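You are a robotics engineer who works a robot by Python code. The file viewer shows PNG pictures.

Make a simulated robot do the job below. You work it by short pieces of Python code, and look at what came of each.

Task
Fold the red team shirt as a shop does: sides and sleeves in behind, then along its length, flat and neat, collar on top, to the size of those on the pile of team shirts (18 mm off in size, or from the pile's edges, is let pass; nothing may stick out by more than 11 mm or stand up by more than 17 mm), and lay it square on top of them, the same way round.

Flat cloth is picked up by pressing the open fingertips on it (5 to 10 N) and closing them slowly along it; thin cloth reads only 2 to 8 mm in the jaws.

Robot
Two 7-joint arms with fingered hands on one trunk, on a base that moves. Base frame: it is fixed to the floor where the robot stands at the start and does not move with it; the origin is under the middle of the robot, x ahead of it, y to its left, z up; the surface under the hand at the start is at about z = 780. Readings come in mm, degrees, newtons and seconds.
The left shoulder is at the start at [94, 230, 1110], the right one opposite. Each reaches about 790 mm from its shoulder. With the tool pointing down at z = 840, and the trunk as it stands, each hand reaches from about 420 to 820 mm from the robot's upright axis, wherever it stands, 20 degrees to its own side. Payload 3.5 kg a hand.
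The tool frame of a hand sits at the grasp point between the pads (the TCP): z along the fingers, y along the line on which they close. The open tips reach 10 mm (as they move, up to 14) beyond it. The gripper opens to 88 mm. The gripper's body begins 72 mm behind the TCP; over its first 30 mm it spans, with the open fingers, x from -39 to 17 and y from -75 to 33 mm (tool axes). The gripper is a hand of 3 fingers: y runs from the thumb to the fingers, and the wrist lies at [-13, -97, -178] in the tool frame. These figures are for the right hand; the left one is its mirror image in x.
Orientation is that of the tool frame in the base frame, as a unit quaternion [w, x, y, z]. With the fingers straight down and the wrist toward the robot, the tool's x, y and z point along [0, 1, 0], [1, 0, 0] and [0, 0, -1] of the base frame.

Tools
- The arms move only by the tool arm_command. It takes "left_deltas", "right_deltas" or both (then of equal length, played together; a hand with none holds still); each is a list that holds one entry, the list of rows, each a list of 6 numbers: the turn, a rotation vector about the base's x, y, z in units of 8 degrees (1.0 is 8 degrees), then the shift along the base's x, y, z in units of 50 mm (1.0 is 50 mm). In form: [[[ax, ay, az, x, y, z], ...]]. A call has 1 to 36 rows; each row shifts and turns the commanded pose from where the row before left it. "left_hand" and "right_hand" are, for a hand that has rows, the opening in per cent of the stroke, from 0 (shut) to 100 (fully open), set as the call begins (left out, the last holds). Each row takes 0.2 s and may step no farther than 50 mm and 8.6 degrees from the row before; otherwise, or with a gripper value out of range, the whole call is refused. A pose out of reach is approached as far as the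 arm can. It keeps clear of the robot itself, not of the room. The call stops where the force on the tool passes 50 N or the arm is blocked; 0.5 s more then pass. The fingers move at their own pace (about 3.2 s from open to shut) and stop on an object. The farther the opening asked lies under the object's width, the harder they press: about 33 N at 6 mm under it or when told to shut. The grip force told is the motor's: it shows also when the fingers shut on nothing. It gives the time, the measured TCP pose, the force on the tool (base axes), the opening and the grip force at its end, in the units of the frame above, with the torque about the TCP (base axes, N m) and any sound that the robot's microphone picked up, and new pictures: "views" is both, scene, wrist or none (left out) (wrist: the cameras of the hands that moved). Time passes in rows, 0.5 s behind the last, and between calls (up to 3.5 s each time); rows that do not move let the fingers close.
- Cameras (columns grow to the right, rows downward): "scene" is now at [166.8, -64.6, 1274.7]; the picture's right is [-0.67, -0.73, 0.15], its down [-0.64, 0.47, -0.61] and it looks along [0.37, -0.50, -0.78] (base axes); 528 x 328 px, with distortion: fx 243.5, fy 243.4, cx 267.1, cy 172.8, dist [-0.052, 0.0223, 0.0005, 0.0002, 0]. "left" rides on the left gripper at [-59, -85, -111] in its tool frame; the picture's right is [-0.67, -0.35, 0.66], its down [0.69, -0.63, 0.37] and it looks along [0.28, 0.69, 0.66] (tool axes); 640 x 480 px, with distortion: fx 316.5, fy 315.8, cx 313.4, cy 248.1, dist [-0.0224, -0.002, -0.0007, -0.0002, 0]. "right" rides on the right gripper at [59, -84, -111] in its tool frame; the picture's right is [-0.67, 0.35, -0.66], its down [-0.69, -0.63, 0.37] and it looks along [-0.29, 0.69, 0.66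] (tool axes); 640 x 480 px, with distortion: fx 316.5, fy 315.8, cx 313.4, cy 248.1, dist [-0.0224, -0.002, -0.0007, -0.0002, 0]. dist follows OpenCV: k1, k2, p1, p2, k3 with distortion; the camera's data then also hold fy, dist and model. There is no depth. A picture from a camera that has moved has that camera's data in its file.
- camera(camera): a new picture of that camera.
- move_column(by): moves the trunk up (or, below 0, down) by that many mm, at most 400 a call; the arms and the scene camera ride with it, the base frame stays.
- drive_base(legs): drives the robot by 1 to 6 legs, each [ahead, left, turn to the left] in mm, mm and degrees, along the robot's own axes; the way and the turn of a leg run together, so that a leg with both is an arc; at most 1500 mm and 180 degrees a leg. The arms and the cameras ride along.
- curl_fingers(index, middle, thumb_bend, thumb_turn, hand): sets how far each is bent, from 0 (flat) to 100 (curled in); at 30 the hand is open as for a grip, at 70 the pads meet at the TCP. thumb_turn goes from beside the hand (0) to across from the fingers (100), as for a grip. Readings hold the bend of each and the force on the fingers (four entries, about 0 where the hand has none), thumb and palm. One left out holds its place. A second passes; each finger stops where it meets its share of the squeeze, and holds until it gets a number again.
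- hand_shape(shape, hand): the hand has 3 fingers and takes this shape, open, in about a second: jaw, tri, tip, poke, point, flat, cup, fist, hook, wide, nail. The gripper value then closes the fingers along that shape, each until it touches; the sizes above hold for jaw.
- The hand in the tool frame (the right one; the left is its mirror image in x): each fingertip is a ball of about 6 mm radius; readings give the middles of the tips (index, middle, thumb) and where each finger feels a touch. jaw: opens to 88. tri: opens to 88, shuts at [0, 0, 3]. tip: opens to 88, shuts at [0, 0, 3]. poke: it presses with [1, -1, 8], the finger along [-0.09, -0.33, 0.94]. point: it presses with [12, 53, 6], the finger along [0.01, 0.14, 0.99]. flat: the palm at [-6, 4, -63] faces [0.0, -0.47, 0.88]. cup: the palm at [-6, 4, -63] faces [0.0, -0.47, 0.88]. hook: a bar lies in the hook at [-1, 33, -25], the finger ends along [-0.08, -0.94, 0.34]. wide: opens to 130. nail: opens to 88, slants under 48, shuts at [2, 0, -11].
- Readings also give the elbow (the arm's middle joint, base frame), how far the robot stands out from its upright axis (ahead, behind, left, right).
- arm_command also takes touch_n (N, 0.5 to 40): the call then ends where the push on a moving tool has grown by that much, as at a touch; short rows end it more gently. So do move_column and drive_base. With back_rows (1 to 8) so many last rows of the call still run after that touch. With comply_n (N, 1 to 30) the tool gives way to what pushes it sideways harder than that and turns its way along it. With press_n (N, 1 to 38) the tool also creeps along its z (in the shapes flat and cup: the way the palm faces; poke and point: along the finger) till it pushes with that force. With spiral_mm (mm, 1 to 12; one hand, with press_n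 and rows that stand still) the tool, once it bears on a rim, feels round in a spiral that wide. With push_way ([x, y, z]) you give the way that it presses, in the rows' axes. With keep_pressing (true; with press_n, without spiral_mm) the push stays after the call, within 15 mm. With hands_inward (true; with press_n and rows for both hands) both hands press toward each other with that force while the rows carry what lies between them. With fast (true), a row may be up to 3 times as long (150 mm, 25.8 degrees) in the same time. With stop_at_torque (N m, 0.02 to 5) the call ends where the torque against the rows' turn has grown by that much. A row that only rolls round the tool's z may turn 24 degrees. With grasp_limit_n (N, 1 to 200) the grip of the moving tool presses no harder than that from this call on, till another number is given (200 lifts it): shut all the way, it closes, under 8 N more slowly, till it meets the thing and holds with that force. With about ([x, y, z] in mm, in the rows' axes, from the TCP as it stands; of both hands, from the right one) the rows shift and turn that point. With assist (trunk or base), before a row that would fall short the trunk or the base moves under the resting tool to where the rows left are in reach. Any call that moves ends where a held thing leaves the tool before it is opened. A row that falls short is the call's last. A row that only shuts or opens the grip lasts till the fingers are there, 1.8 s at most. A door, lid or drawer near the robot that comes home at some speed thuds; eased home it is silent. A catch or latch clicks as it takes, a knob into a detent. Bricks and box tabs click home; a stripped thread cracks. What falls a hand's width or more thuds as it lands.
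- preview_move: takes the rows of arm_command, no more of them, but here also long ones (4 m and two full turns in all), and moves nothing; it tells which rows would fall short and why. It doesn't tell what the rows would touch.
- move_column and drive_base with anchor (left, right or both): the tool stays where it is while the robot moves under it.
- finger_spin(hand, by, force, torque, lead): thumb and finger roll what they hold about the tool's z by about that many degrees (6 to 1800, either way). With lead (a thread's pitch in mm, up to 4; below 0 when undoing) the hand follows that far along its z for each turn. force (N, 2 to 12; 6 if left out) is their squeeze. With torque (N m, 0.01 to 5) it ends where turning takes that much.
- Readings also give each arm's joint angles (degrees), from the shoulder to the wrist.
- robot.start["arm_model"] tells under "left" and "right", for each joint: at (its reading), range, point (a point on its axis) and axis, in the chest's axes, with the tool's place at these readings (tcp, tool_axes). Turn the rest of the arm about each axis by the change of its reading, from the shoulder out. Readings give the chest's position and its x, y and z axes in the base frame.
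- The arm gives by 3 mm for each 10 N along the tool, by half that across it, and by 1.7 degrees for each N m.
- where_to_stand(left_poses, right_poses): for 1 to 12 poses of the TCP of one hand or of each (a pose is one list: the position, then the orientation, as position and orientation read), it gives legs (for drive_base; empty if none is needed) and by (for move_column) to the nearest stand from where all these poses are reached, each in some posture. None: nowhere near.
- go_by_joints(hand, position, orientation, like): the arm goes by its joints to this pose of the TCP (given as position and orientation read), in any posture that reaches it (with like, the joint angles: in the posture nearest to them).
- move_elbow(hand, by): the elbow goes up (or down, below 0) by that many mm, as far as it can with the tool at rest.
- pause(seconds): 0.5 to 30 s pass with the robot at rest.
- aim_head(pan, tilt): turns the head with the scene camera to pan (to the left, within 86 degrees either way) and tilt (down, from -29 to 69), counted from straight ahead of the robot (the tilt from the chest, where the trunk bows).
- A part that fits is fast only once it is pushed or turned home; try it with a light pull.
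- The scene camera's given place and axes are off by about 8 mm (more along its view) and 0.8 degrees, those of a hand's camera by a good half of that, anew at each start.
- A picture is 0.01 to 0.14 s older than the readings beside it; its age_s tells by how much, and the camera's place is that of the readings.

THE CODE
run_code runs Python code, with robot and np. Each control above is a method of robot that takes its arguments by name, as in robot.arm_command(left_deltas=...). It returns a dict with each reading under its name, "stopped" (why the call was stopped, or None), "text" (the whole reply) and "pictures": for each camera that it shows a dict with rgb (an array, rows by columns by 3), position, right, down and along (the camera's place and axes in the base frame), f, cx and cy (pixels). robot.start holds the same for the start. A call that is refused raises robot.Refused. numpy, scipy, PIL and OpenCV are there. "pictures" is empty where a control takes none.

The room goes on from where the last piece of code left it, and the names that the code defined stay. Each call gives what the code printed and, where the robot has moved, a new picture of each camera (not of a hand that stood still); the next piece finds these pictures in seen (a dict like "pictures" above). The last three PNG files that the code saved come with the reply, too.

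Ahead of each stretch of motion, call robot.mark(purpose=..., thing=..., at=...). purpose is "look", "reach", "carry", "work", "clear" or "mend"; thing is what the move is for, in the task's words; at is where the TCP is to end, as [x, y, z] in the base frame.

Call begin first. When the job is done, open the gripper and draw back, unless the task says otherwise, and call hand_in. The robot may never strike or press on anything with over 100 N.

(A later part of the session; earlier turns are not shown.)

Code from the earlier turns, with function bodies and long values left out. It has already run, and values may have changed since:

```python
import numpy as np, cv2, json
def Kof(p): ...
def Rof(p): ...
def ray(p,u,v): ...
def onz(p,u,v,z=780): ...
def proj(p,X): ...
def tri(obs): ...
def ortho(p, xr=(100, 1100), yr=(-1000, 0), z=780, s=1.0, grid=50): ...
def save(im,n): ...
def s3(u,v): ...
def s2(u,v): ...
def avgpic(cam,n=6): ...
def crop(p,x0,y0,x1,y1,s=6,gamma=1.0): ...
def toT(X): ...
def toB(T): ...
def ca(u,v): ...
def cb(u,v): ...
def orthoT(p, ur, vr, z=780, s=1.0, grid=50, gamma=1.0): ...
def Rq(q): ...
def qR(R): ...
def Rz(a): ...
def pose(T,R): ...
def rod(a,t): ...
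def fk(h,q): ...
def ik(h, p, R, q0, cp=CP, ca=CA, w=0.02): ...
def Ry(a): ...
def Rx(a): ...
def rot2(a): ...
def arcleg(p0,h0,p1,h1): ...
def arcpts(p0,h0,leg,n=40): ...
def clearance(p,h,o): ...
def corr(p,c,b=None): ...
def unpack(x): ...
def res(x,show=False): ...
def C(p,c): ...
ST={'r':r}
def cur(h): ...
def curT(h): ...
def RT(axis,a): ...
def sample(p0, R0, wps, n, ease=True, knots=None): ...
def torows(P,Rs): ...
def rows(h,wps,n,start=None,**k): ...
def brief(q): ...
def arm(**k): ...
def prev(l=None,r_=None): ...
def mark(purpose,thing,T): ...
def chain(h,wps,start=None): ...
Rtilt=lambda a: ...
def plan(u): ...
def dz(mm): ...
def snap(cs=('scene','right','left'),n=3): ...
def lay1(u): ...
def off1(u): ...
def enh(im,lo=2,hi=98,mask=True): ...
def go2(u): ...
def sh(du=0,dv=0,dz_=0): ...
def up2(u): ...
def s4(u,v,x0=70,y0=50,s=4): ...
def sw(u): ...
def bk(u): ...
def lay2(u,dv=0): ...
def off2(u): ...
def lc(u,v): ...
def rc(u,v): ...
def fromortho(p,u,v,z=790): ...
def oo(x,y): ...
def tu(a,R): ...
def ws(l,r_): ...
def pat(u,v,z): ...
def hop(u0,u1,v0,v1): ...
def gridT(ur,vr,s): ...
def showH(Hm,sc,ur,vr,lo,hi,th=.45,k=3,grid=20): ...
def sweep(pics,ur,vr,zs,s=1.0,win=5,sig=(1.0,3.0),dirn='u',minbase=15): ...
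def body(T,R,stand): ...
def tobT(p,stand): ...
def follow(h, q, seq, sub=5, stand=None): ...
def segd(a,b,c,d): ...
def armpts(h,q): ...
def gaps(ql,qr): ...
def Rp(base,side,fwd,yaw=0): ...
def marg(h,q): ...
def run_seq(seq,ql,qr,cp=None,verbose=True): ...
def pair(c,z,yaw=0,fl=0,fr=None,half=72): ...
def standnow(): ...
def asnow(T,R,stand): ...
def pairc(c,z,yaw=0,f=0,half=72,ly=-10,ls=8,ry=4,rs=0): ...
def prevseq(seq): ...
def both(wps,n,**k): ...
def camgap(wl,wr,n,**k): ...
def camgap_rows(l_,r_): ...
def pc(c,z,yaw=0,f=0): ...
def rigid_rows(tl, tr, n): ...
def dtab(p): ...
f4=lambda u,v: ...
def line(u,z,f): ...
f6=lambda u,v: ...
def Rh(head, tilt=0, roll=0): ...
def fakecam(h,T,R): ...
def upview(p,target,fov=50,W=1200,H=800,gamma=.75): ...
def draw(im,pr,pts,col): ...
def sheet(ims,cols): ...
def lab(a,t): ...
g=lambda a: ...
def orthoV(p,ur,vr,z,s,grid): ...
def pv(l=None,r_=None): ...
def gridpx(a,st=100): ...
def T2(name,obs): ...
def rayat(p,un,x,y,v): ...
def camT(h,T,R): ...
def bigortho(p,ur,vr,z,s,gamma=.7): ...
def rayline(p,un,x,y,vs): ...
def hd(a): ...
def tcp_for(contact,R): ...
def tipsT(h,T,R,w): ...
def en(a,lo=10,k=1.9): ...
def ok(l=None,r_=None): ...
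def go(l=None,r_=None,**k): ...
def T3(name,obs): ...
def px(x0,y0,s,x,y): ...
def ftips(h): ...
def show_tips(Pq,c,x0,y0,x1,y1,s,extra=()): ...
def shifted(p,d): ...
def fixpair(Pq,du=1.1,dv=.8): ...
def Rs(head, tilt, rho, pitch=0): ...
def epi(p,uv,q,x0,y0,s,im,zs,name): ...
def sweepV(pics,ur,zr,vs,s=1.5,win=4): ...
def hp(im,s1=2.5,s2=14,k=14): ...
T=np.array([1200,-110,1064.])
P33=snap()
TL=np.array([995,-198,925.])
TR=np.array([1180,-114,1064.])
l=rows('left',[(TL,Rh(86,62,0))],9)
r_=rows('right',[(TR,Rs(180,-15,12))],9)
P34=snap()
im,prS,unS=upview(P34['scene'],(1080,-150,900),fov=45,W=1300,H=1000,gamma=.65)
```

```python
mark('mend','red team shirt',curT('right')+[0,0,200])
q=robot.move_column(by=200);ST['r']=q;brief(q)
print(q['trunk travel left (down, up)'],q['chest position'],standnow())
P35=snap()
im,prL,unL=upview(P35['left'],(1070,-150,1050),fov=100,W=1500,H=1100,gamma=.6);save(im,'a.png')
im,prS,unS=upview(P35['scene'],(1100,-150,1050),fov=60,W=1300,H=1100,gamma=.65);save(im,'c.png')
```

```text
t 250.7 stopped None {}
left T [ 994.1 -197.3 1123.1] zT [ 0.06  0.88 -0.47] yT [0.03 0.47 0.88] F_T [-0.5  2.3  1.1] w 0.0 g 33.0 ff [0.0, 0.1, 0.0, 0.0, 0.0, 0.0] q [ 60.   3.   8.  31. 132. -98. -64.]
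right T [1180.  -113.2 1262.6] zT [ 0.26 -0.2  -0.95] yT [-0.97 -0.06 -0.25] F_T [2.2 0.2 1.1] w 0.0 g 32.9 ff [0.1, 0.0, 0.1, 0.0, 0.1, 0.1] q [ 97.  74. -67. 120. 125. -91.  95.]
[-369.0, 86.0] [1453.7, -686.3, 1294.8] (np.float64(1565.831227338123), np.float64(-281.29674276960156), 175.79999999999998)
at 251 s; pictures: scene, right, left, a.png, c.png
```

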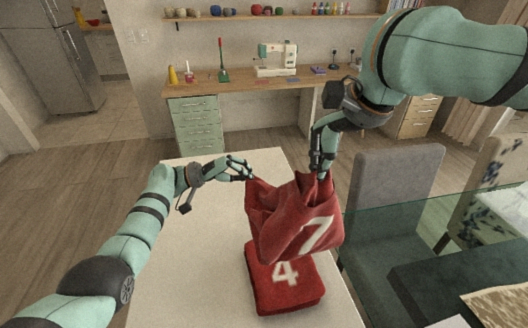

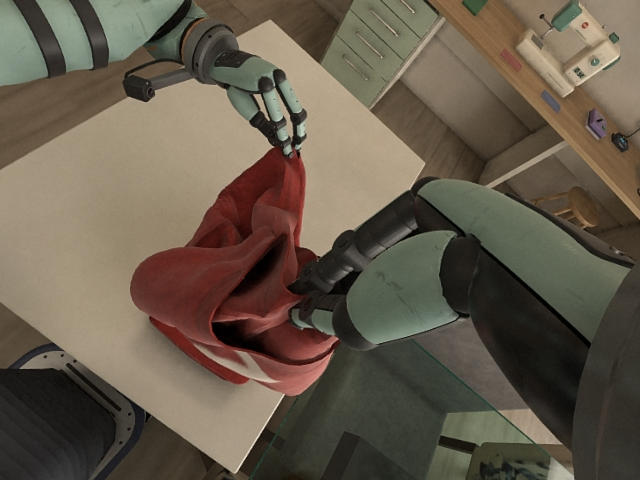

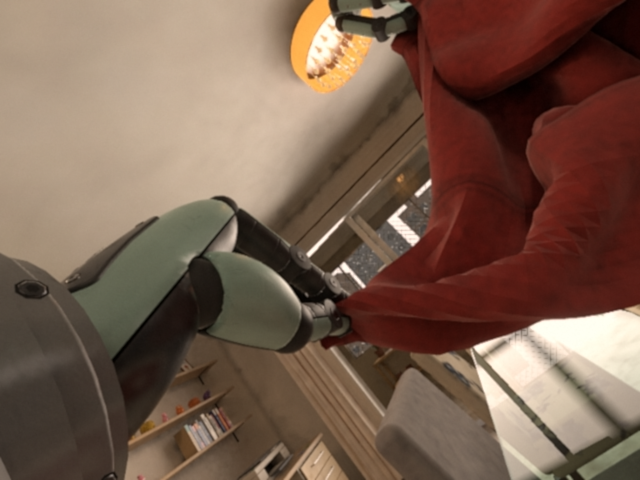

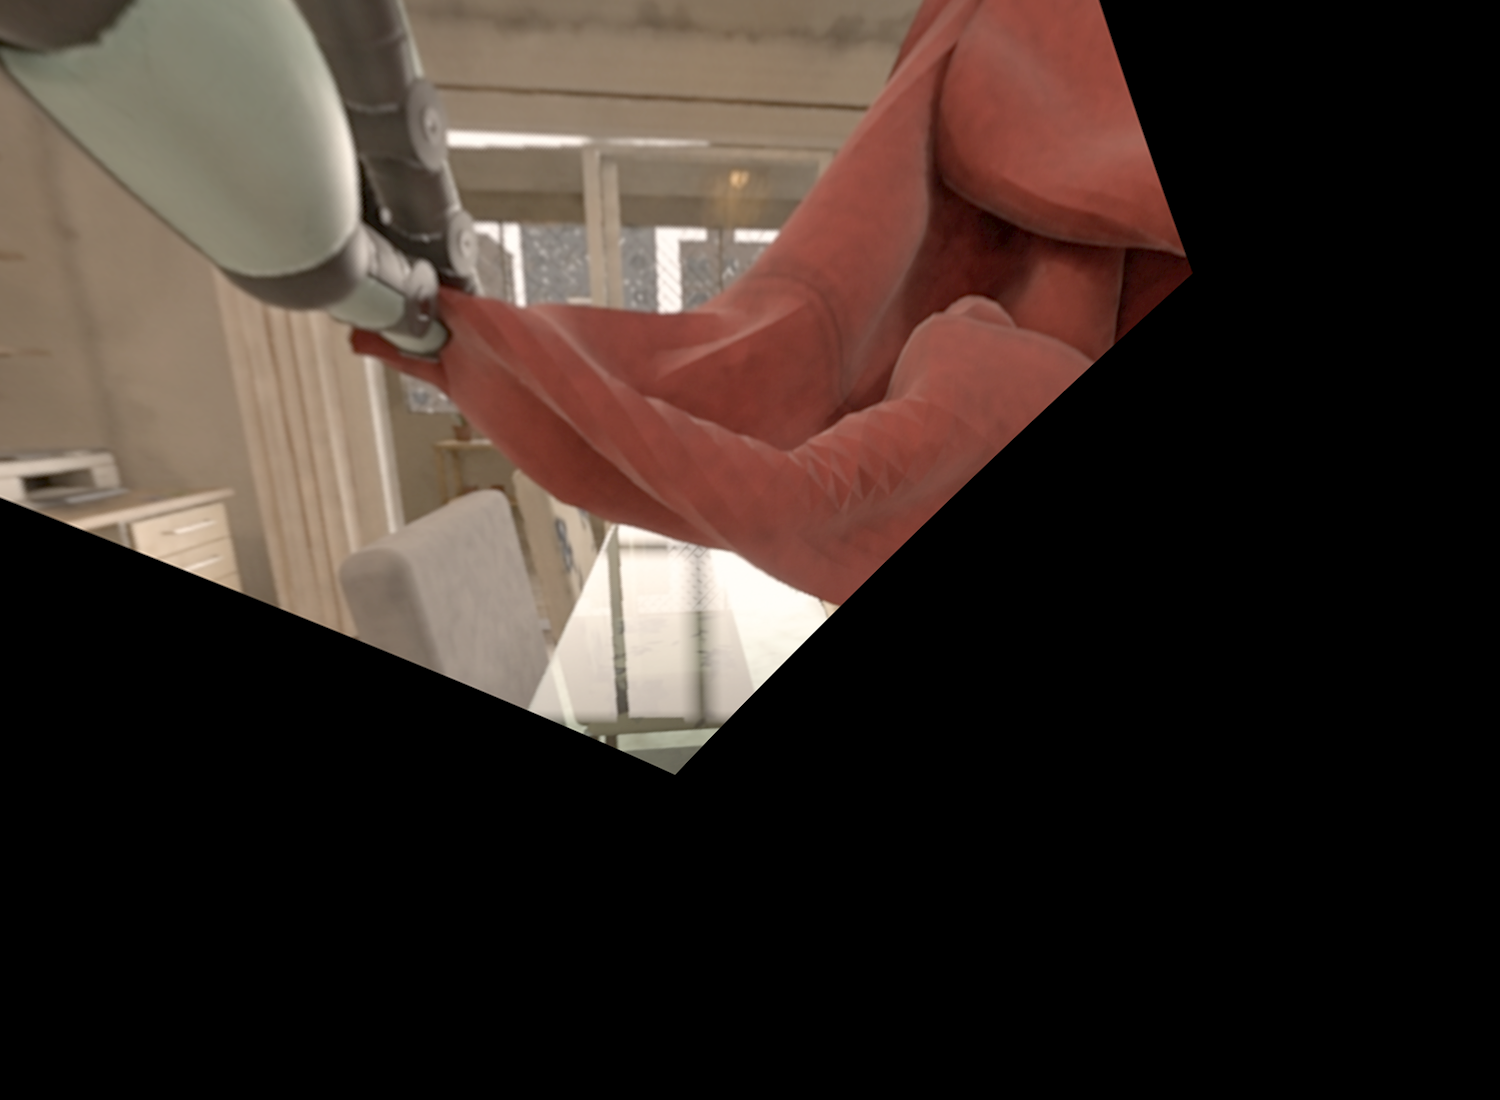

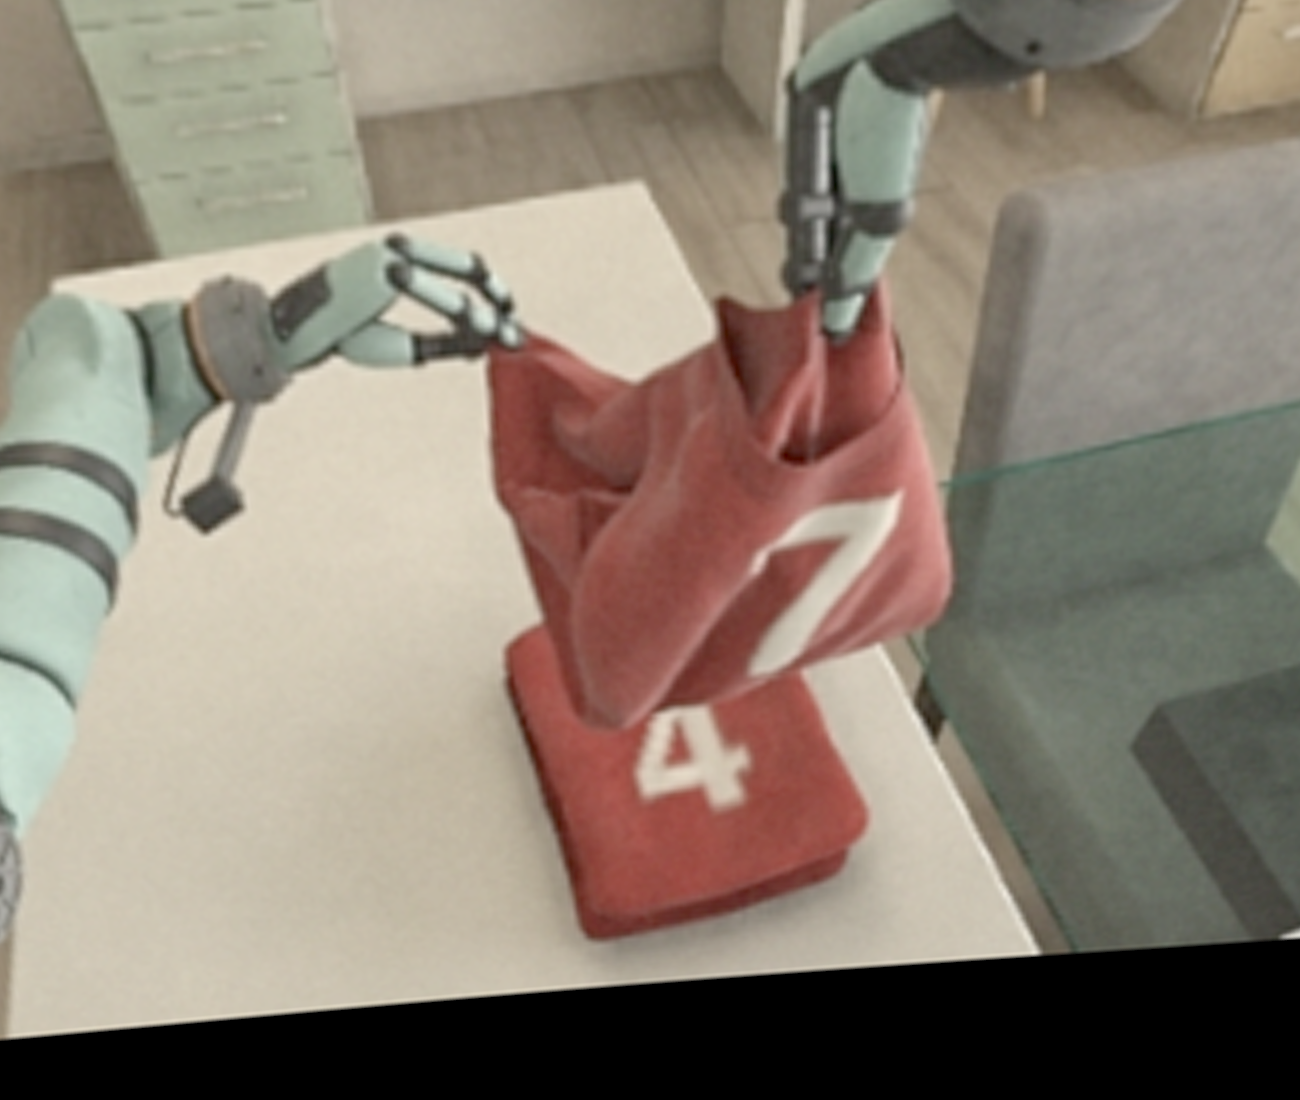

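```python
s0=standnow()
leg=arcleg(np.array(s0[:2]),s0[2],(1600,-410),180.)
print(leg)
mark('mend','red team shirt',(1203,-271,1263))
q=robot.drive_base(legs=[leg]);ST['r']=q;brief(q);print(standnow())
TR=np.array([1130,-385,1290.]);TL=np.array([1005,-500,1090.])
l=rows('left',[(TL,Rh(86,62,0))],12)
r_=rows('right',[(TR,Rs(180,-5,25))],12)
pv(l,r_);print(camgap_rows(l,r_))
```

```text
[-38.87069169158719, 127.39326941774235, 4.200000000000017]
t 253.2 stopped None {}
left T [1024.1 -370.2 1124.1] zT [-0.01  0.88 -0.47] yT [-0.    0.47  0.88] F_T [0.1 2.8 0.7] w 0.0 g 33.3 ff [0.0, 0.0, 0.0, 0.0, 0.0, 0.1] q [ 61.   3.   7.  31. 132. -98. -64.]
right T [1204.1 -272.7 1264.4] zT [ 0.27 -0.17 -0.95] yT [-0.96 -0.13 -0.25] F_T [ 2.2 -0.8  1.4] w 0.0 g 32.7 ff [0.0, 0.1, 0.0, 0.0, 0.1, 0.0] q [ 97.  74. -67. 120. 126. -91.  95.]
(np.float64(1597.062641188064), np.float64(-409.59658216518966), 179.89999999999998)
    left hand would fall short: row 5, 6, 7, 8, 9, 10, 12 (row 5: the arm is stretched; short by 14.0 mm and 1.0 degrees; the last pose is in reach with the trunk moved by -150.0 mm; with assist the robot
[407. 410. 416. 422. 428. 434. 439. 445. 451. 456. 459. 461.]
at 253 s; pictures: scene, right, left
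```

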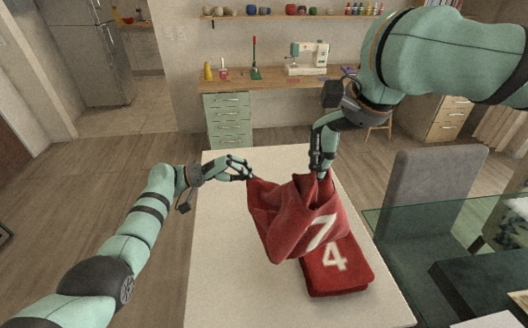

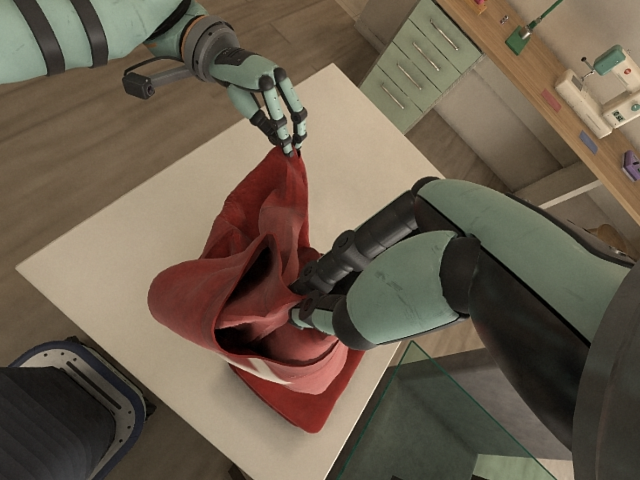

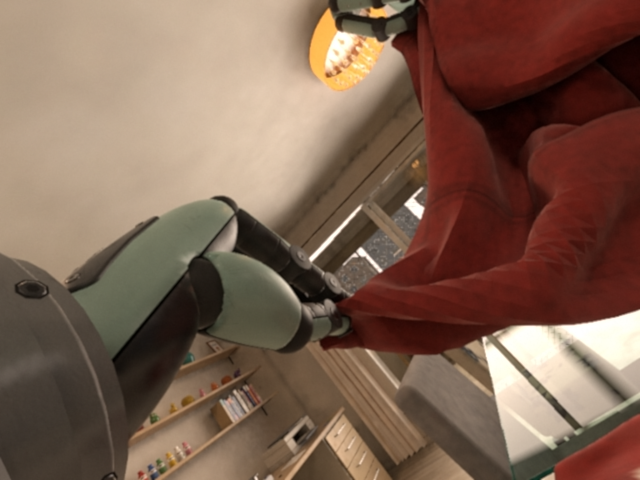

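```python
TR=np.array([1160,-390,1290.]);TL=np.array([1050,-480,1100.])
l=rows('left',[(TL,Rh(92,58,0))],10)
r_=rows('right',[(TR,Rs(180,-5,25))],10)
mark('mend','red team shirt',TR)
q=go(l,r_)
TL2=np.array([1075,-590,1120.])
l=[[0]*6]*5+rows('left',[(TL2,Rh(100,45,0))],7)
mark('clear','red team shirt',TL2)
q=go(l,None,left_hand=50)
P36=snap()
im,prL,unL=upview(P36['left'],(1150,-400,1080),fov=90,W=1300,H=1300,gamma=.6);save(im,'a.png')
im,prS,unS=upview(P36['scene'],(1150,-400,1100),fov=60,W=1100,H=1200,gamma=.65);save(im,'c.png')
```

```text
t 256.2 stopped None {"left joints allow a turn about the tool's z of": [30.0, -170.0], "right joints allow a turn about the tool's z of": [80.0, -130.0]}
left T [1050.2 -478.7 1099.6] zT [-0.03  0.85 -0.53] yT [-0.02  0.53  0.85] F_T [0.5 4.1 1.5] w 0.0 g 32.8 ff [0.1, 0.1, 0.1, 0.0, 0.0, 0.0] q [  46.   12.    7.   52.  137. -106.  -50.]
right T [1159.2 -388.  1289.8] zT [ 0.09 -0.42 -0.9 ] yT [-1.   -0.04 -0.08] F_T [2.5 0.4 2. ] w 0.0 g 33.0 ff [0.0, 0.0, 0.2, 0.1, 0.0, 0.1] q [100.  58. -68. 114. 106. -81. 115.]
t 260.7 stopped None {"left joints allow a turn about the tool's z of": [50.0, -160.0]}
left T [1074.9 -589.9 1119.4] zT [-0.13  0.7  -0.71] yT [-0.13  0.69  0.71] F_T [-0.3  1.9  0.5] w 43.7 g 0.0 ff [0.0, 0.1, 0.1, 0.0, 0.1, 0.1] q [  36.   26.    7.   75.  134. -103.  -35.]
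right T [1159.3 -388.4 1289.8] zT [ 0.09 -0.42 -0.9 ] yT [-1.   -0.04 -0.08] F_T [2.5 0.3 1.9] w 0.0 g 32.1 ff [0.1, 0.0, 0.0, 0.0, 0.0, 0.0] q [100.  58. -68. 114. 106. -81. 115.]
at 261 s; pictures: scene, right, left, a.png, c.png
```

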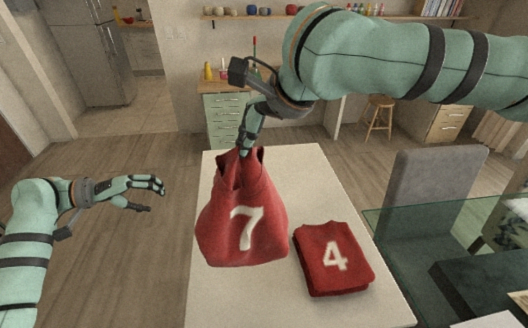

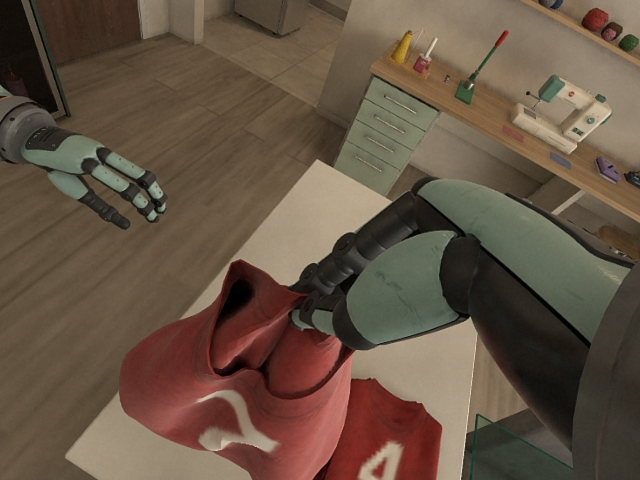

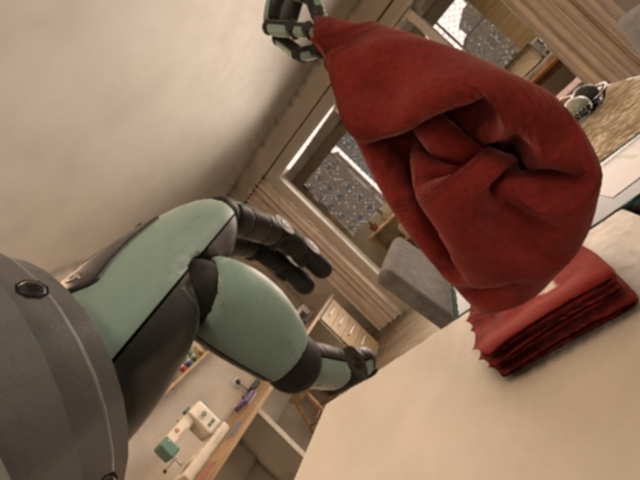

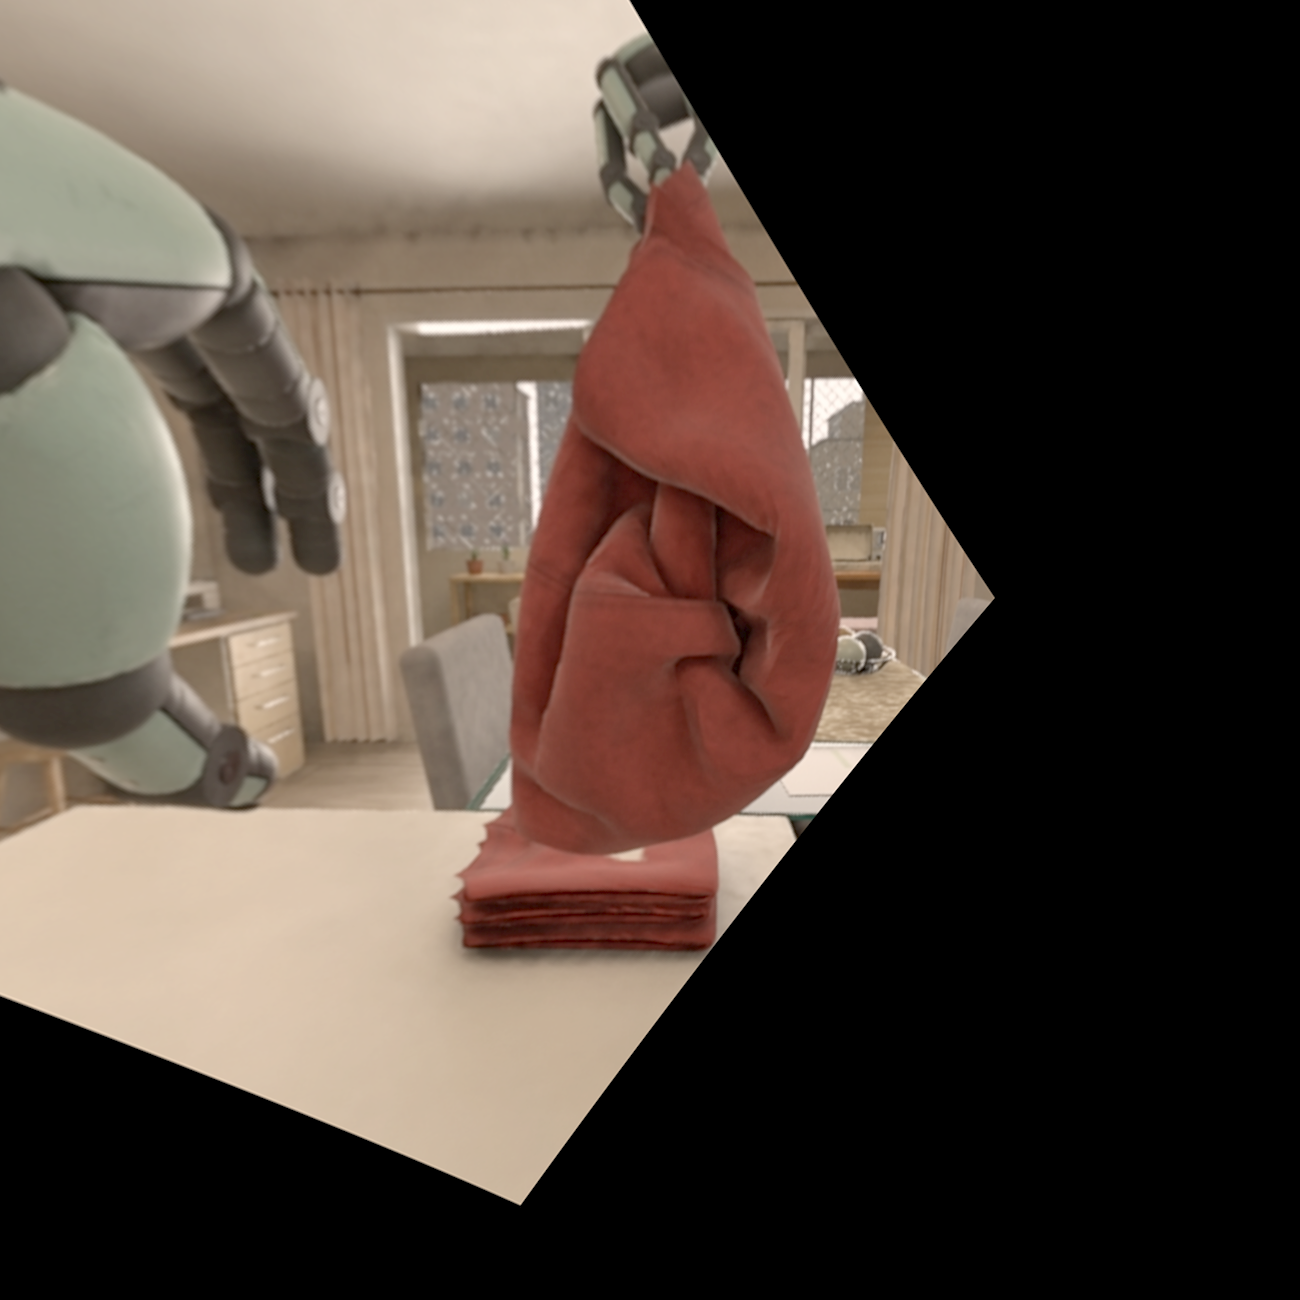

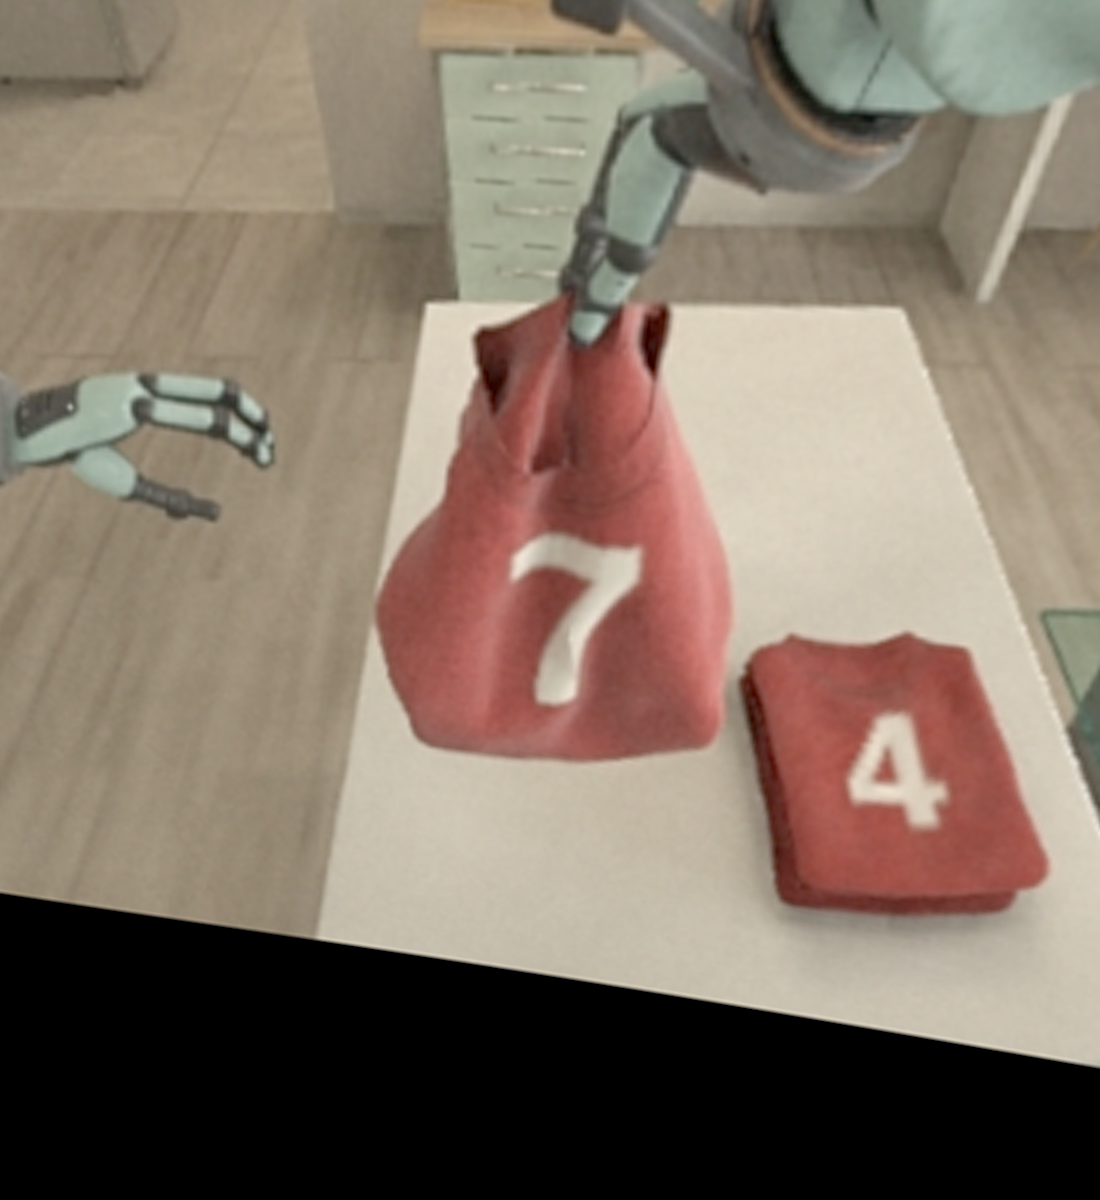

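```python
PL=snap(('left',),16)
im,prL,unL=upview(PL['left'],(1150,-420,1085),fov=36,W=1300,H=1400,gamma=.55);save(en(im,30,1.6),'a.png')
im2,_,_=upview(PL['left'],(1150,-420,1085),fov=36,W=1300,H=1400,gamma=1);save(hp(im2,3,16,7),'b.png')
```

```text
at 261 s; pictures: a.png, b.png
```

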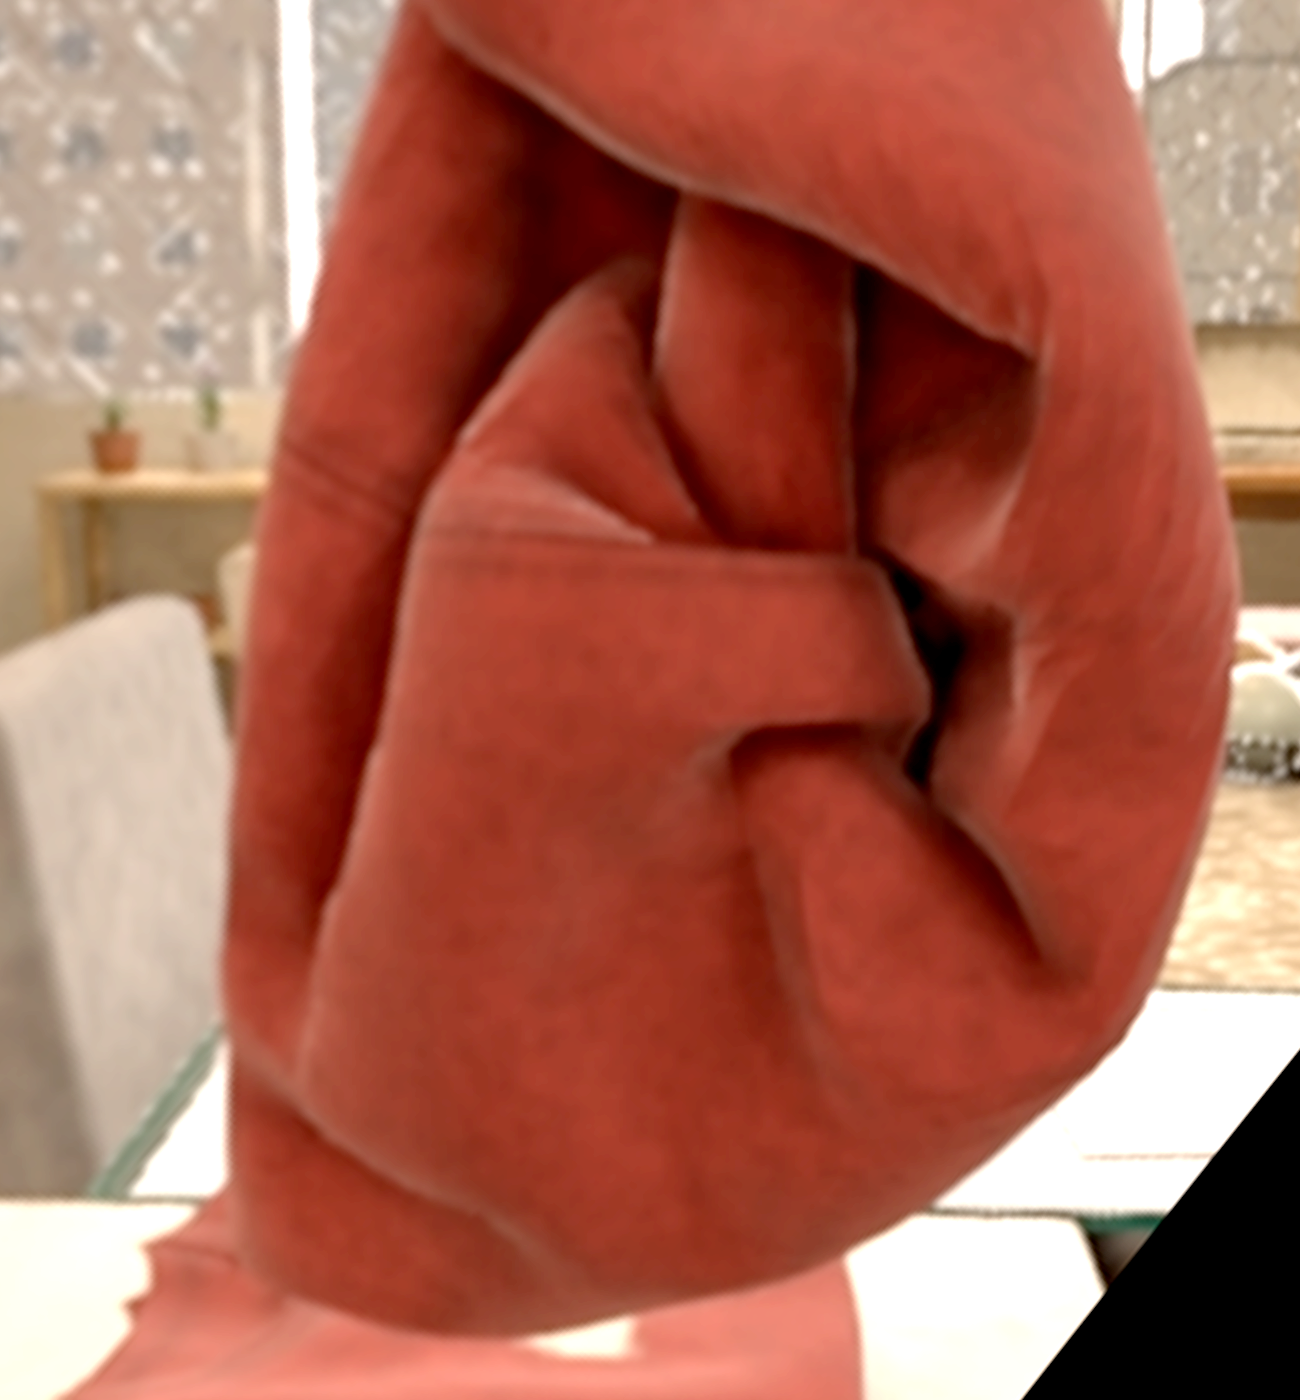

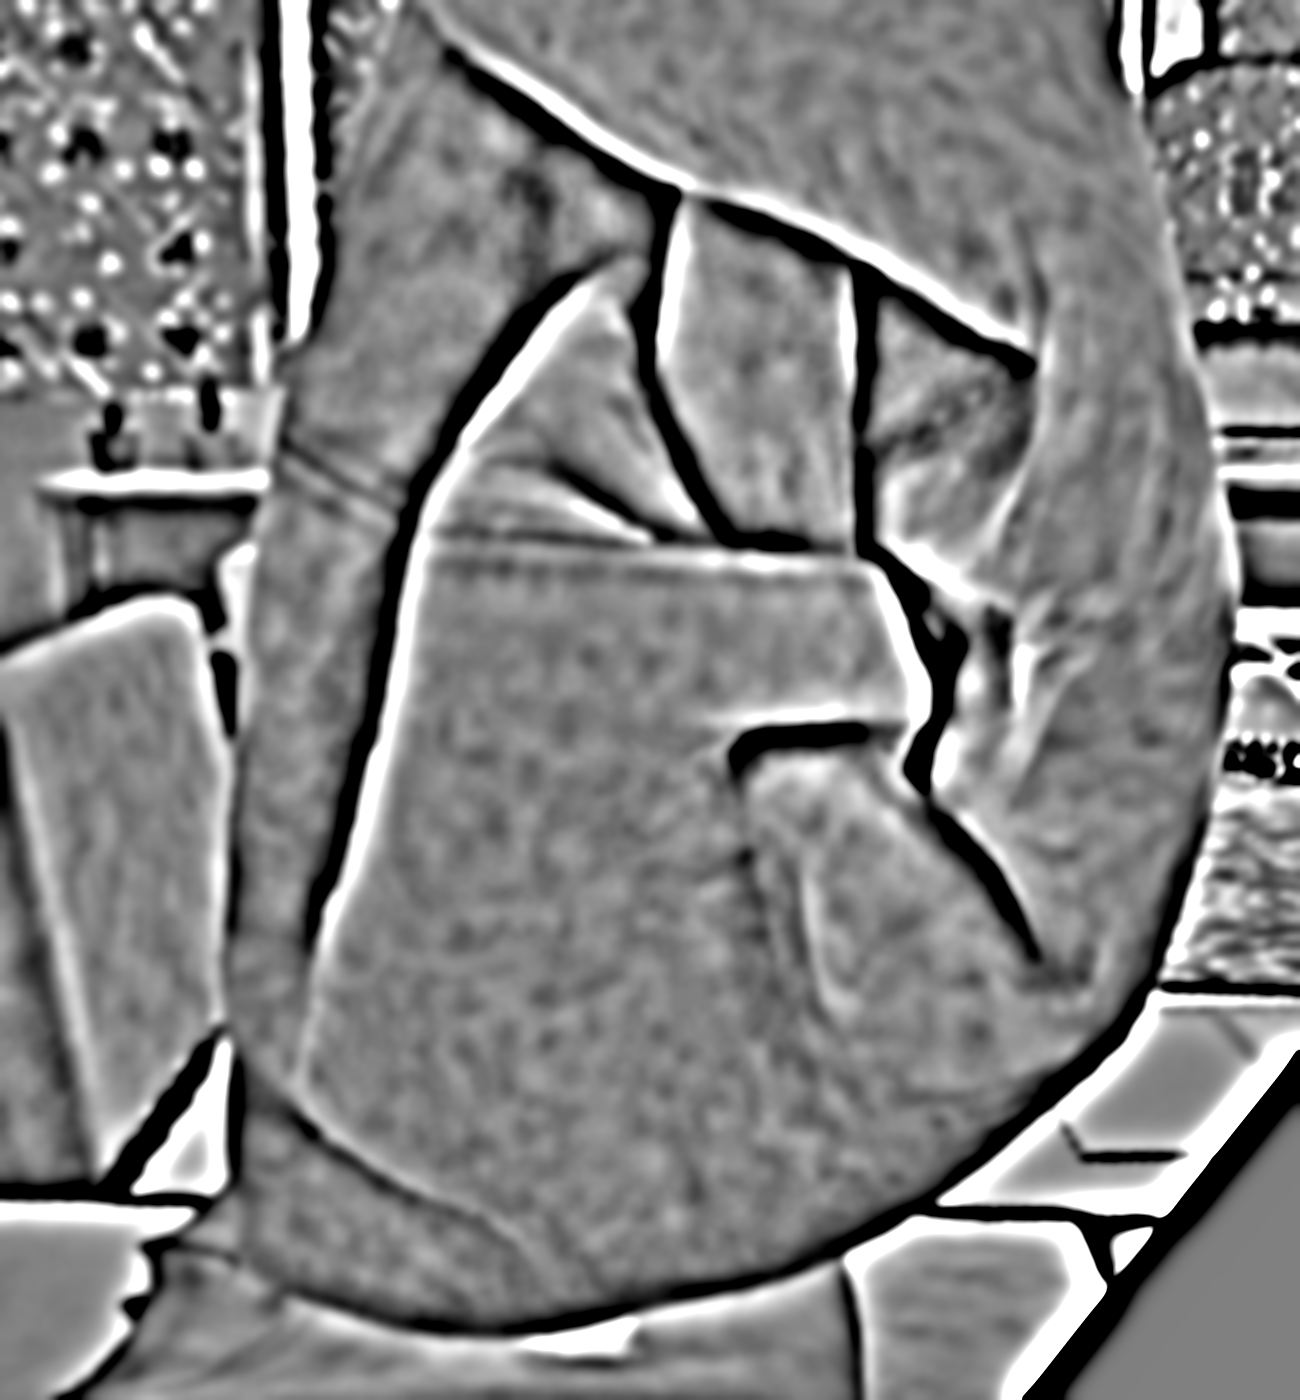

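```python
im,pr_,un_=upview(PL['left'],(1150,-410,1250),fov=26,W=1100,H=1300,gamma=.55);save(en(im,30,1.4),'a.png')
PR=snap(('right',),12)
save(en(crop(PR['right'],190,235,380,420,7,.6),20,1.5),'b.png')
save(en(crop(P34['left'],310,0,480,130,8,.5),20,1.5),'c.png')
```

```text
at 261 s; pictures: a.png, b.png, c.png
```

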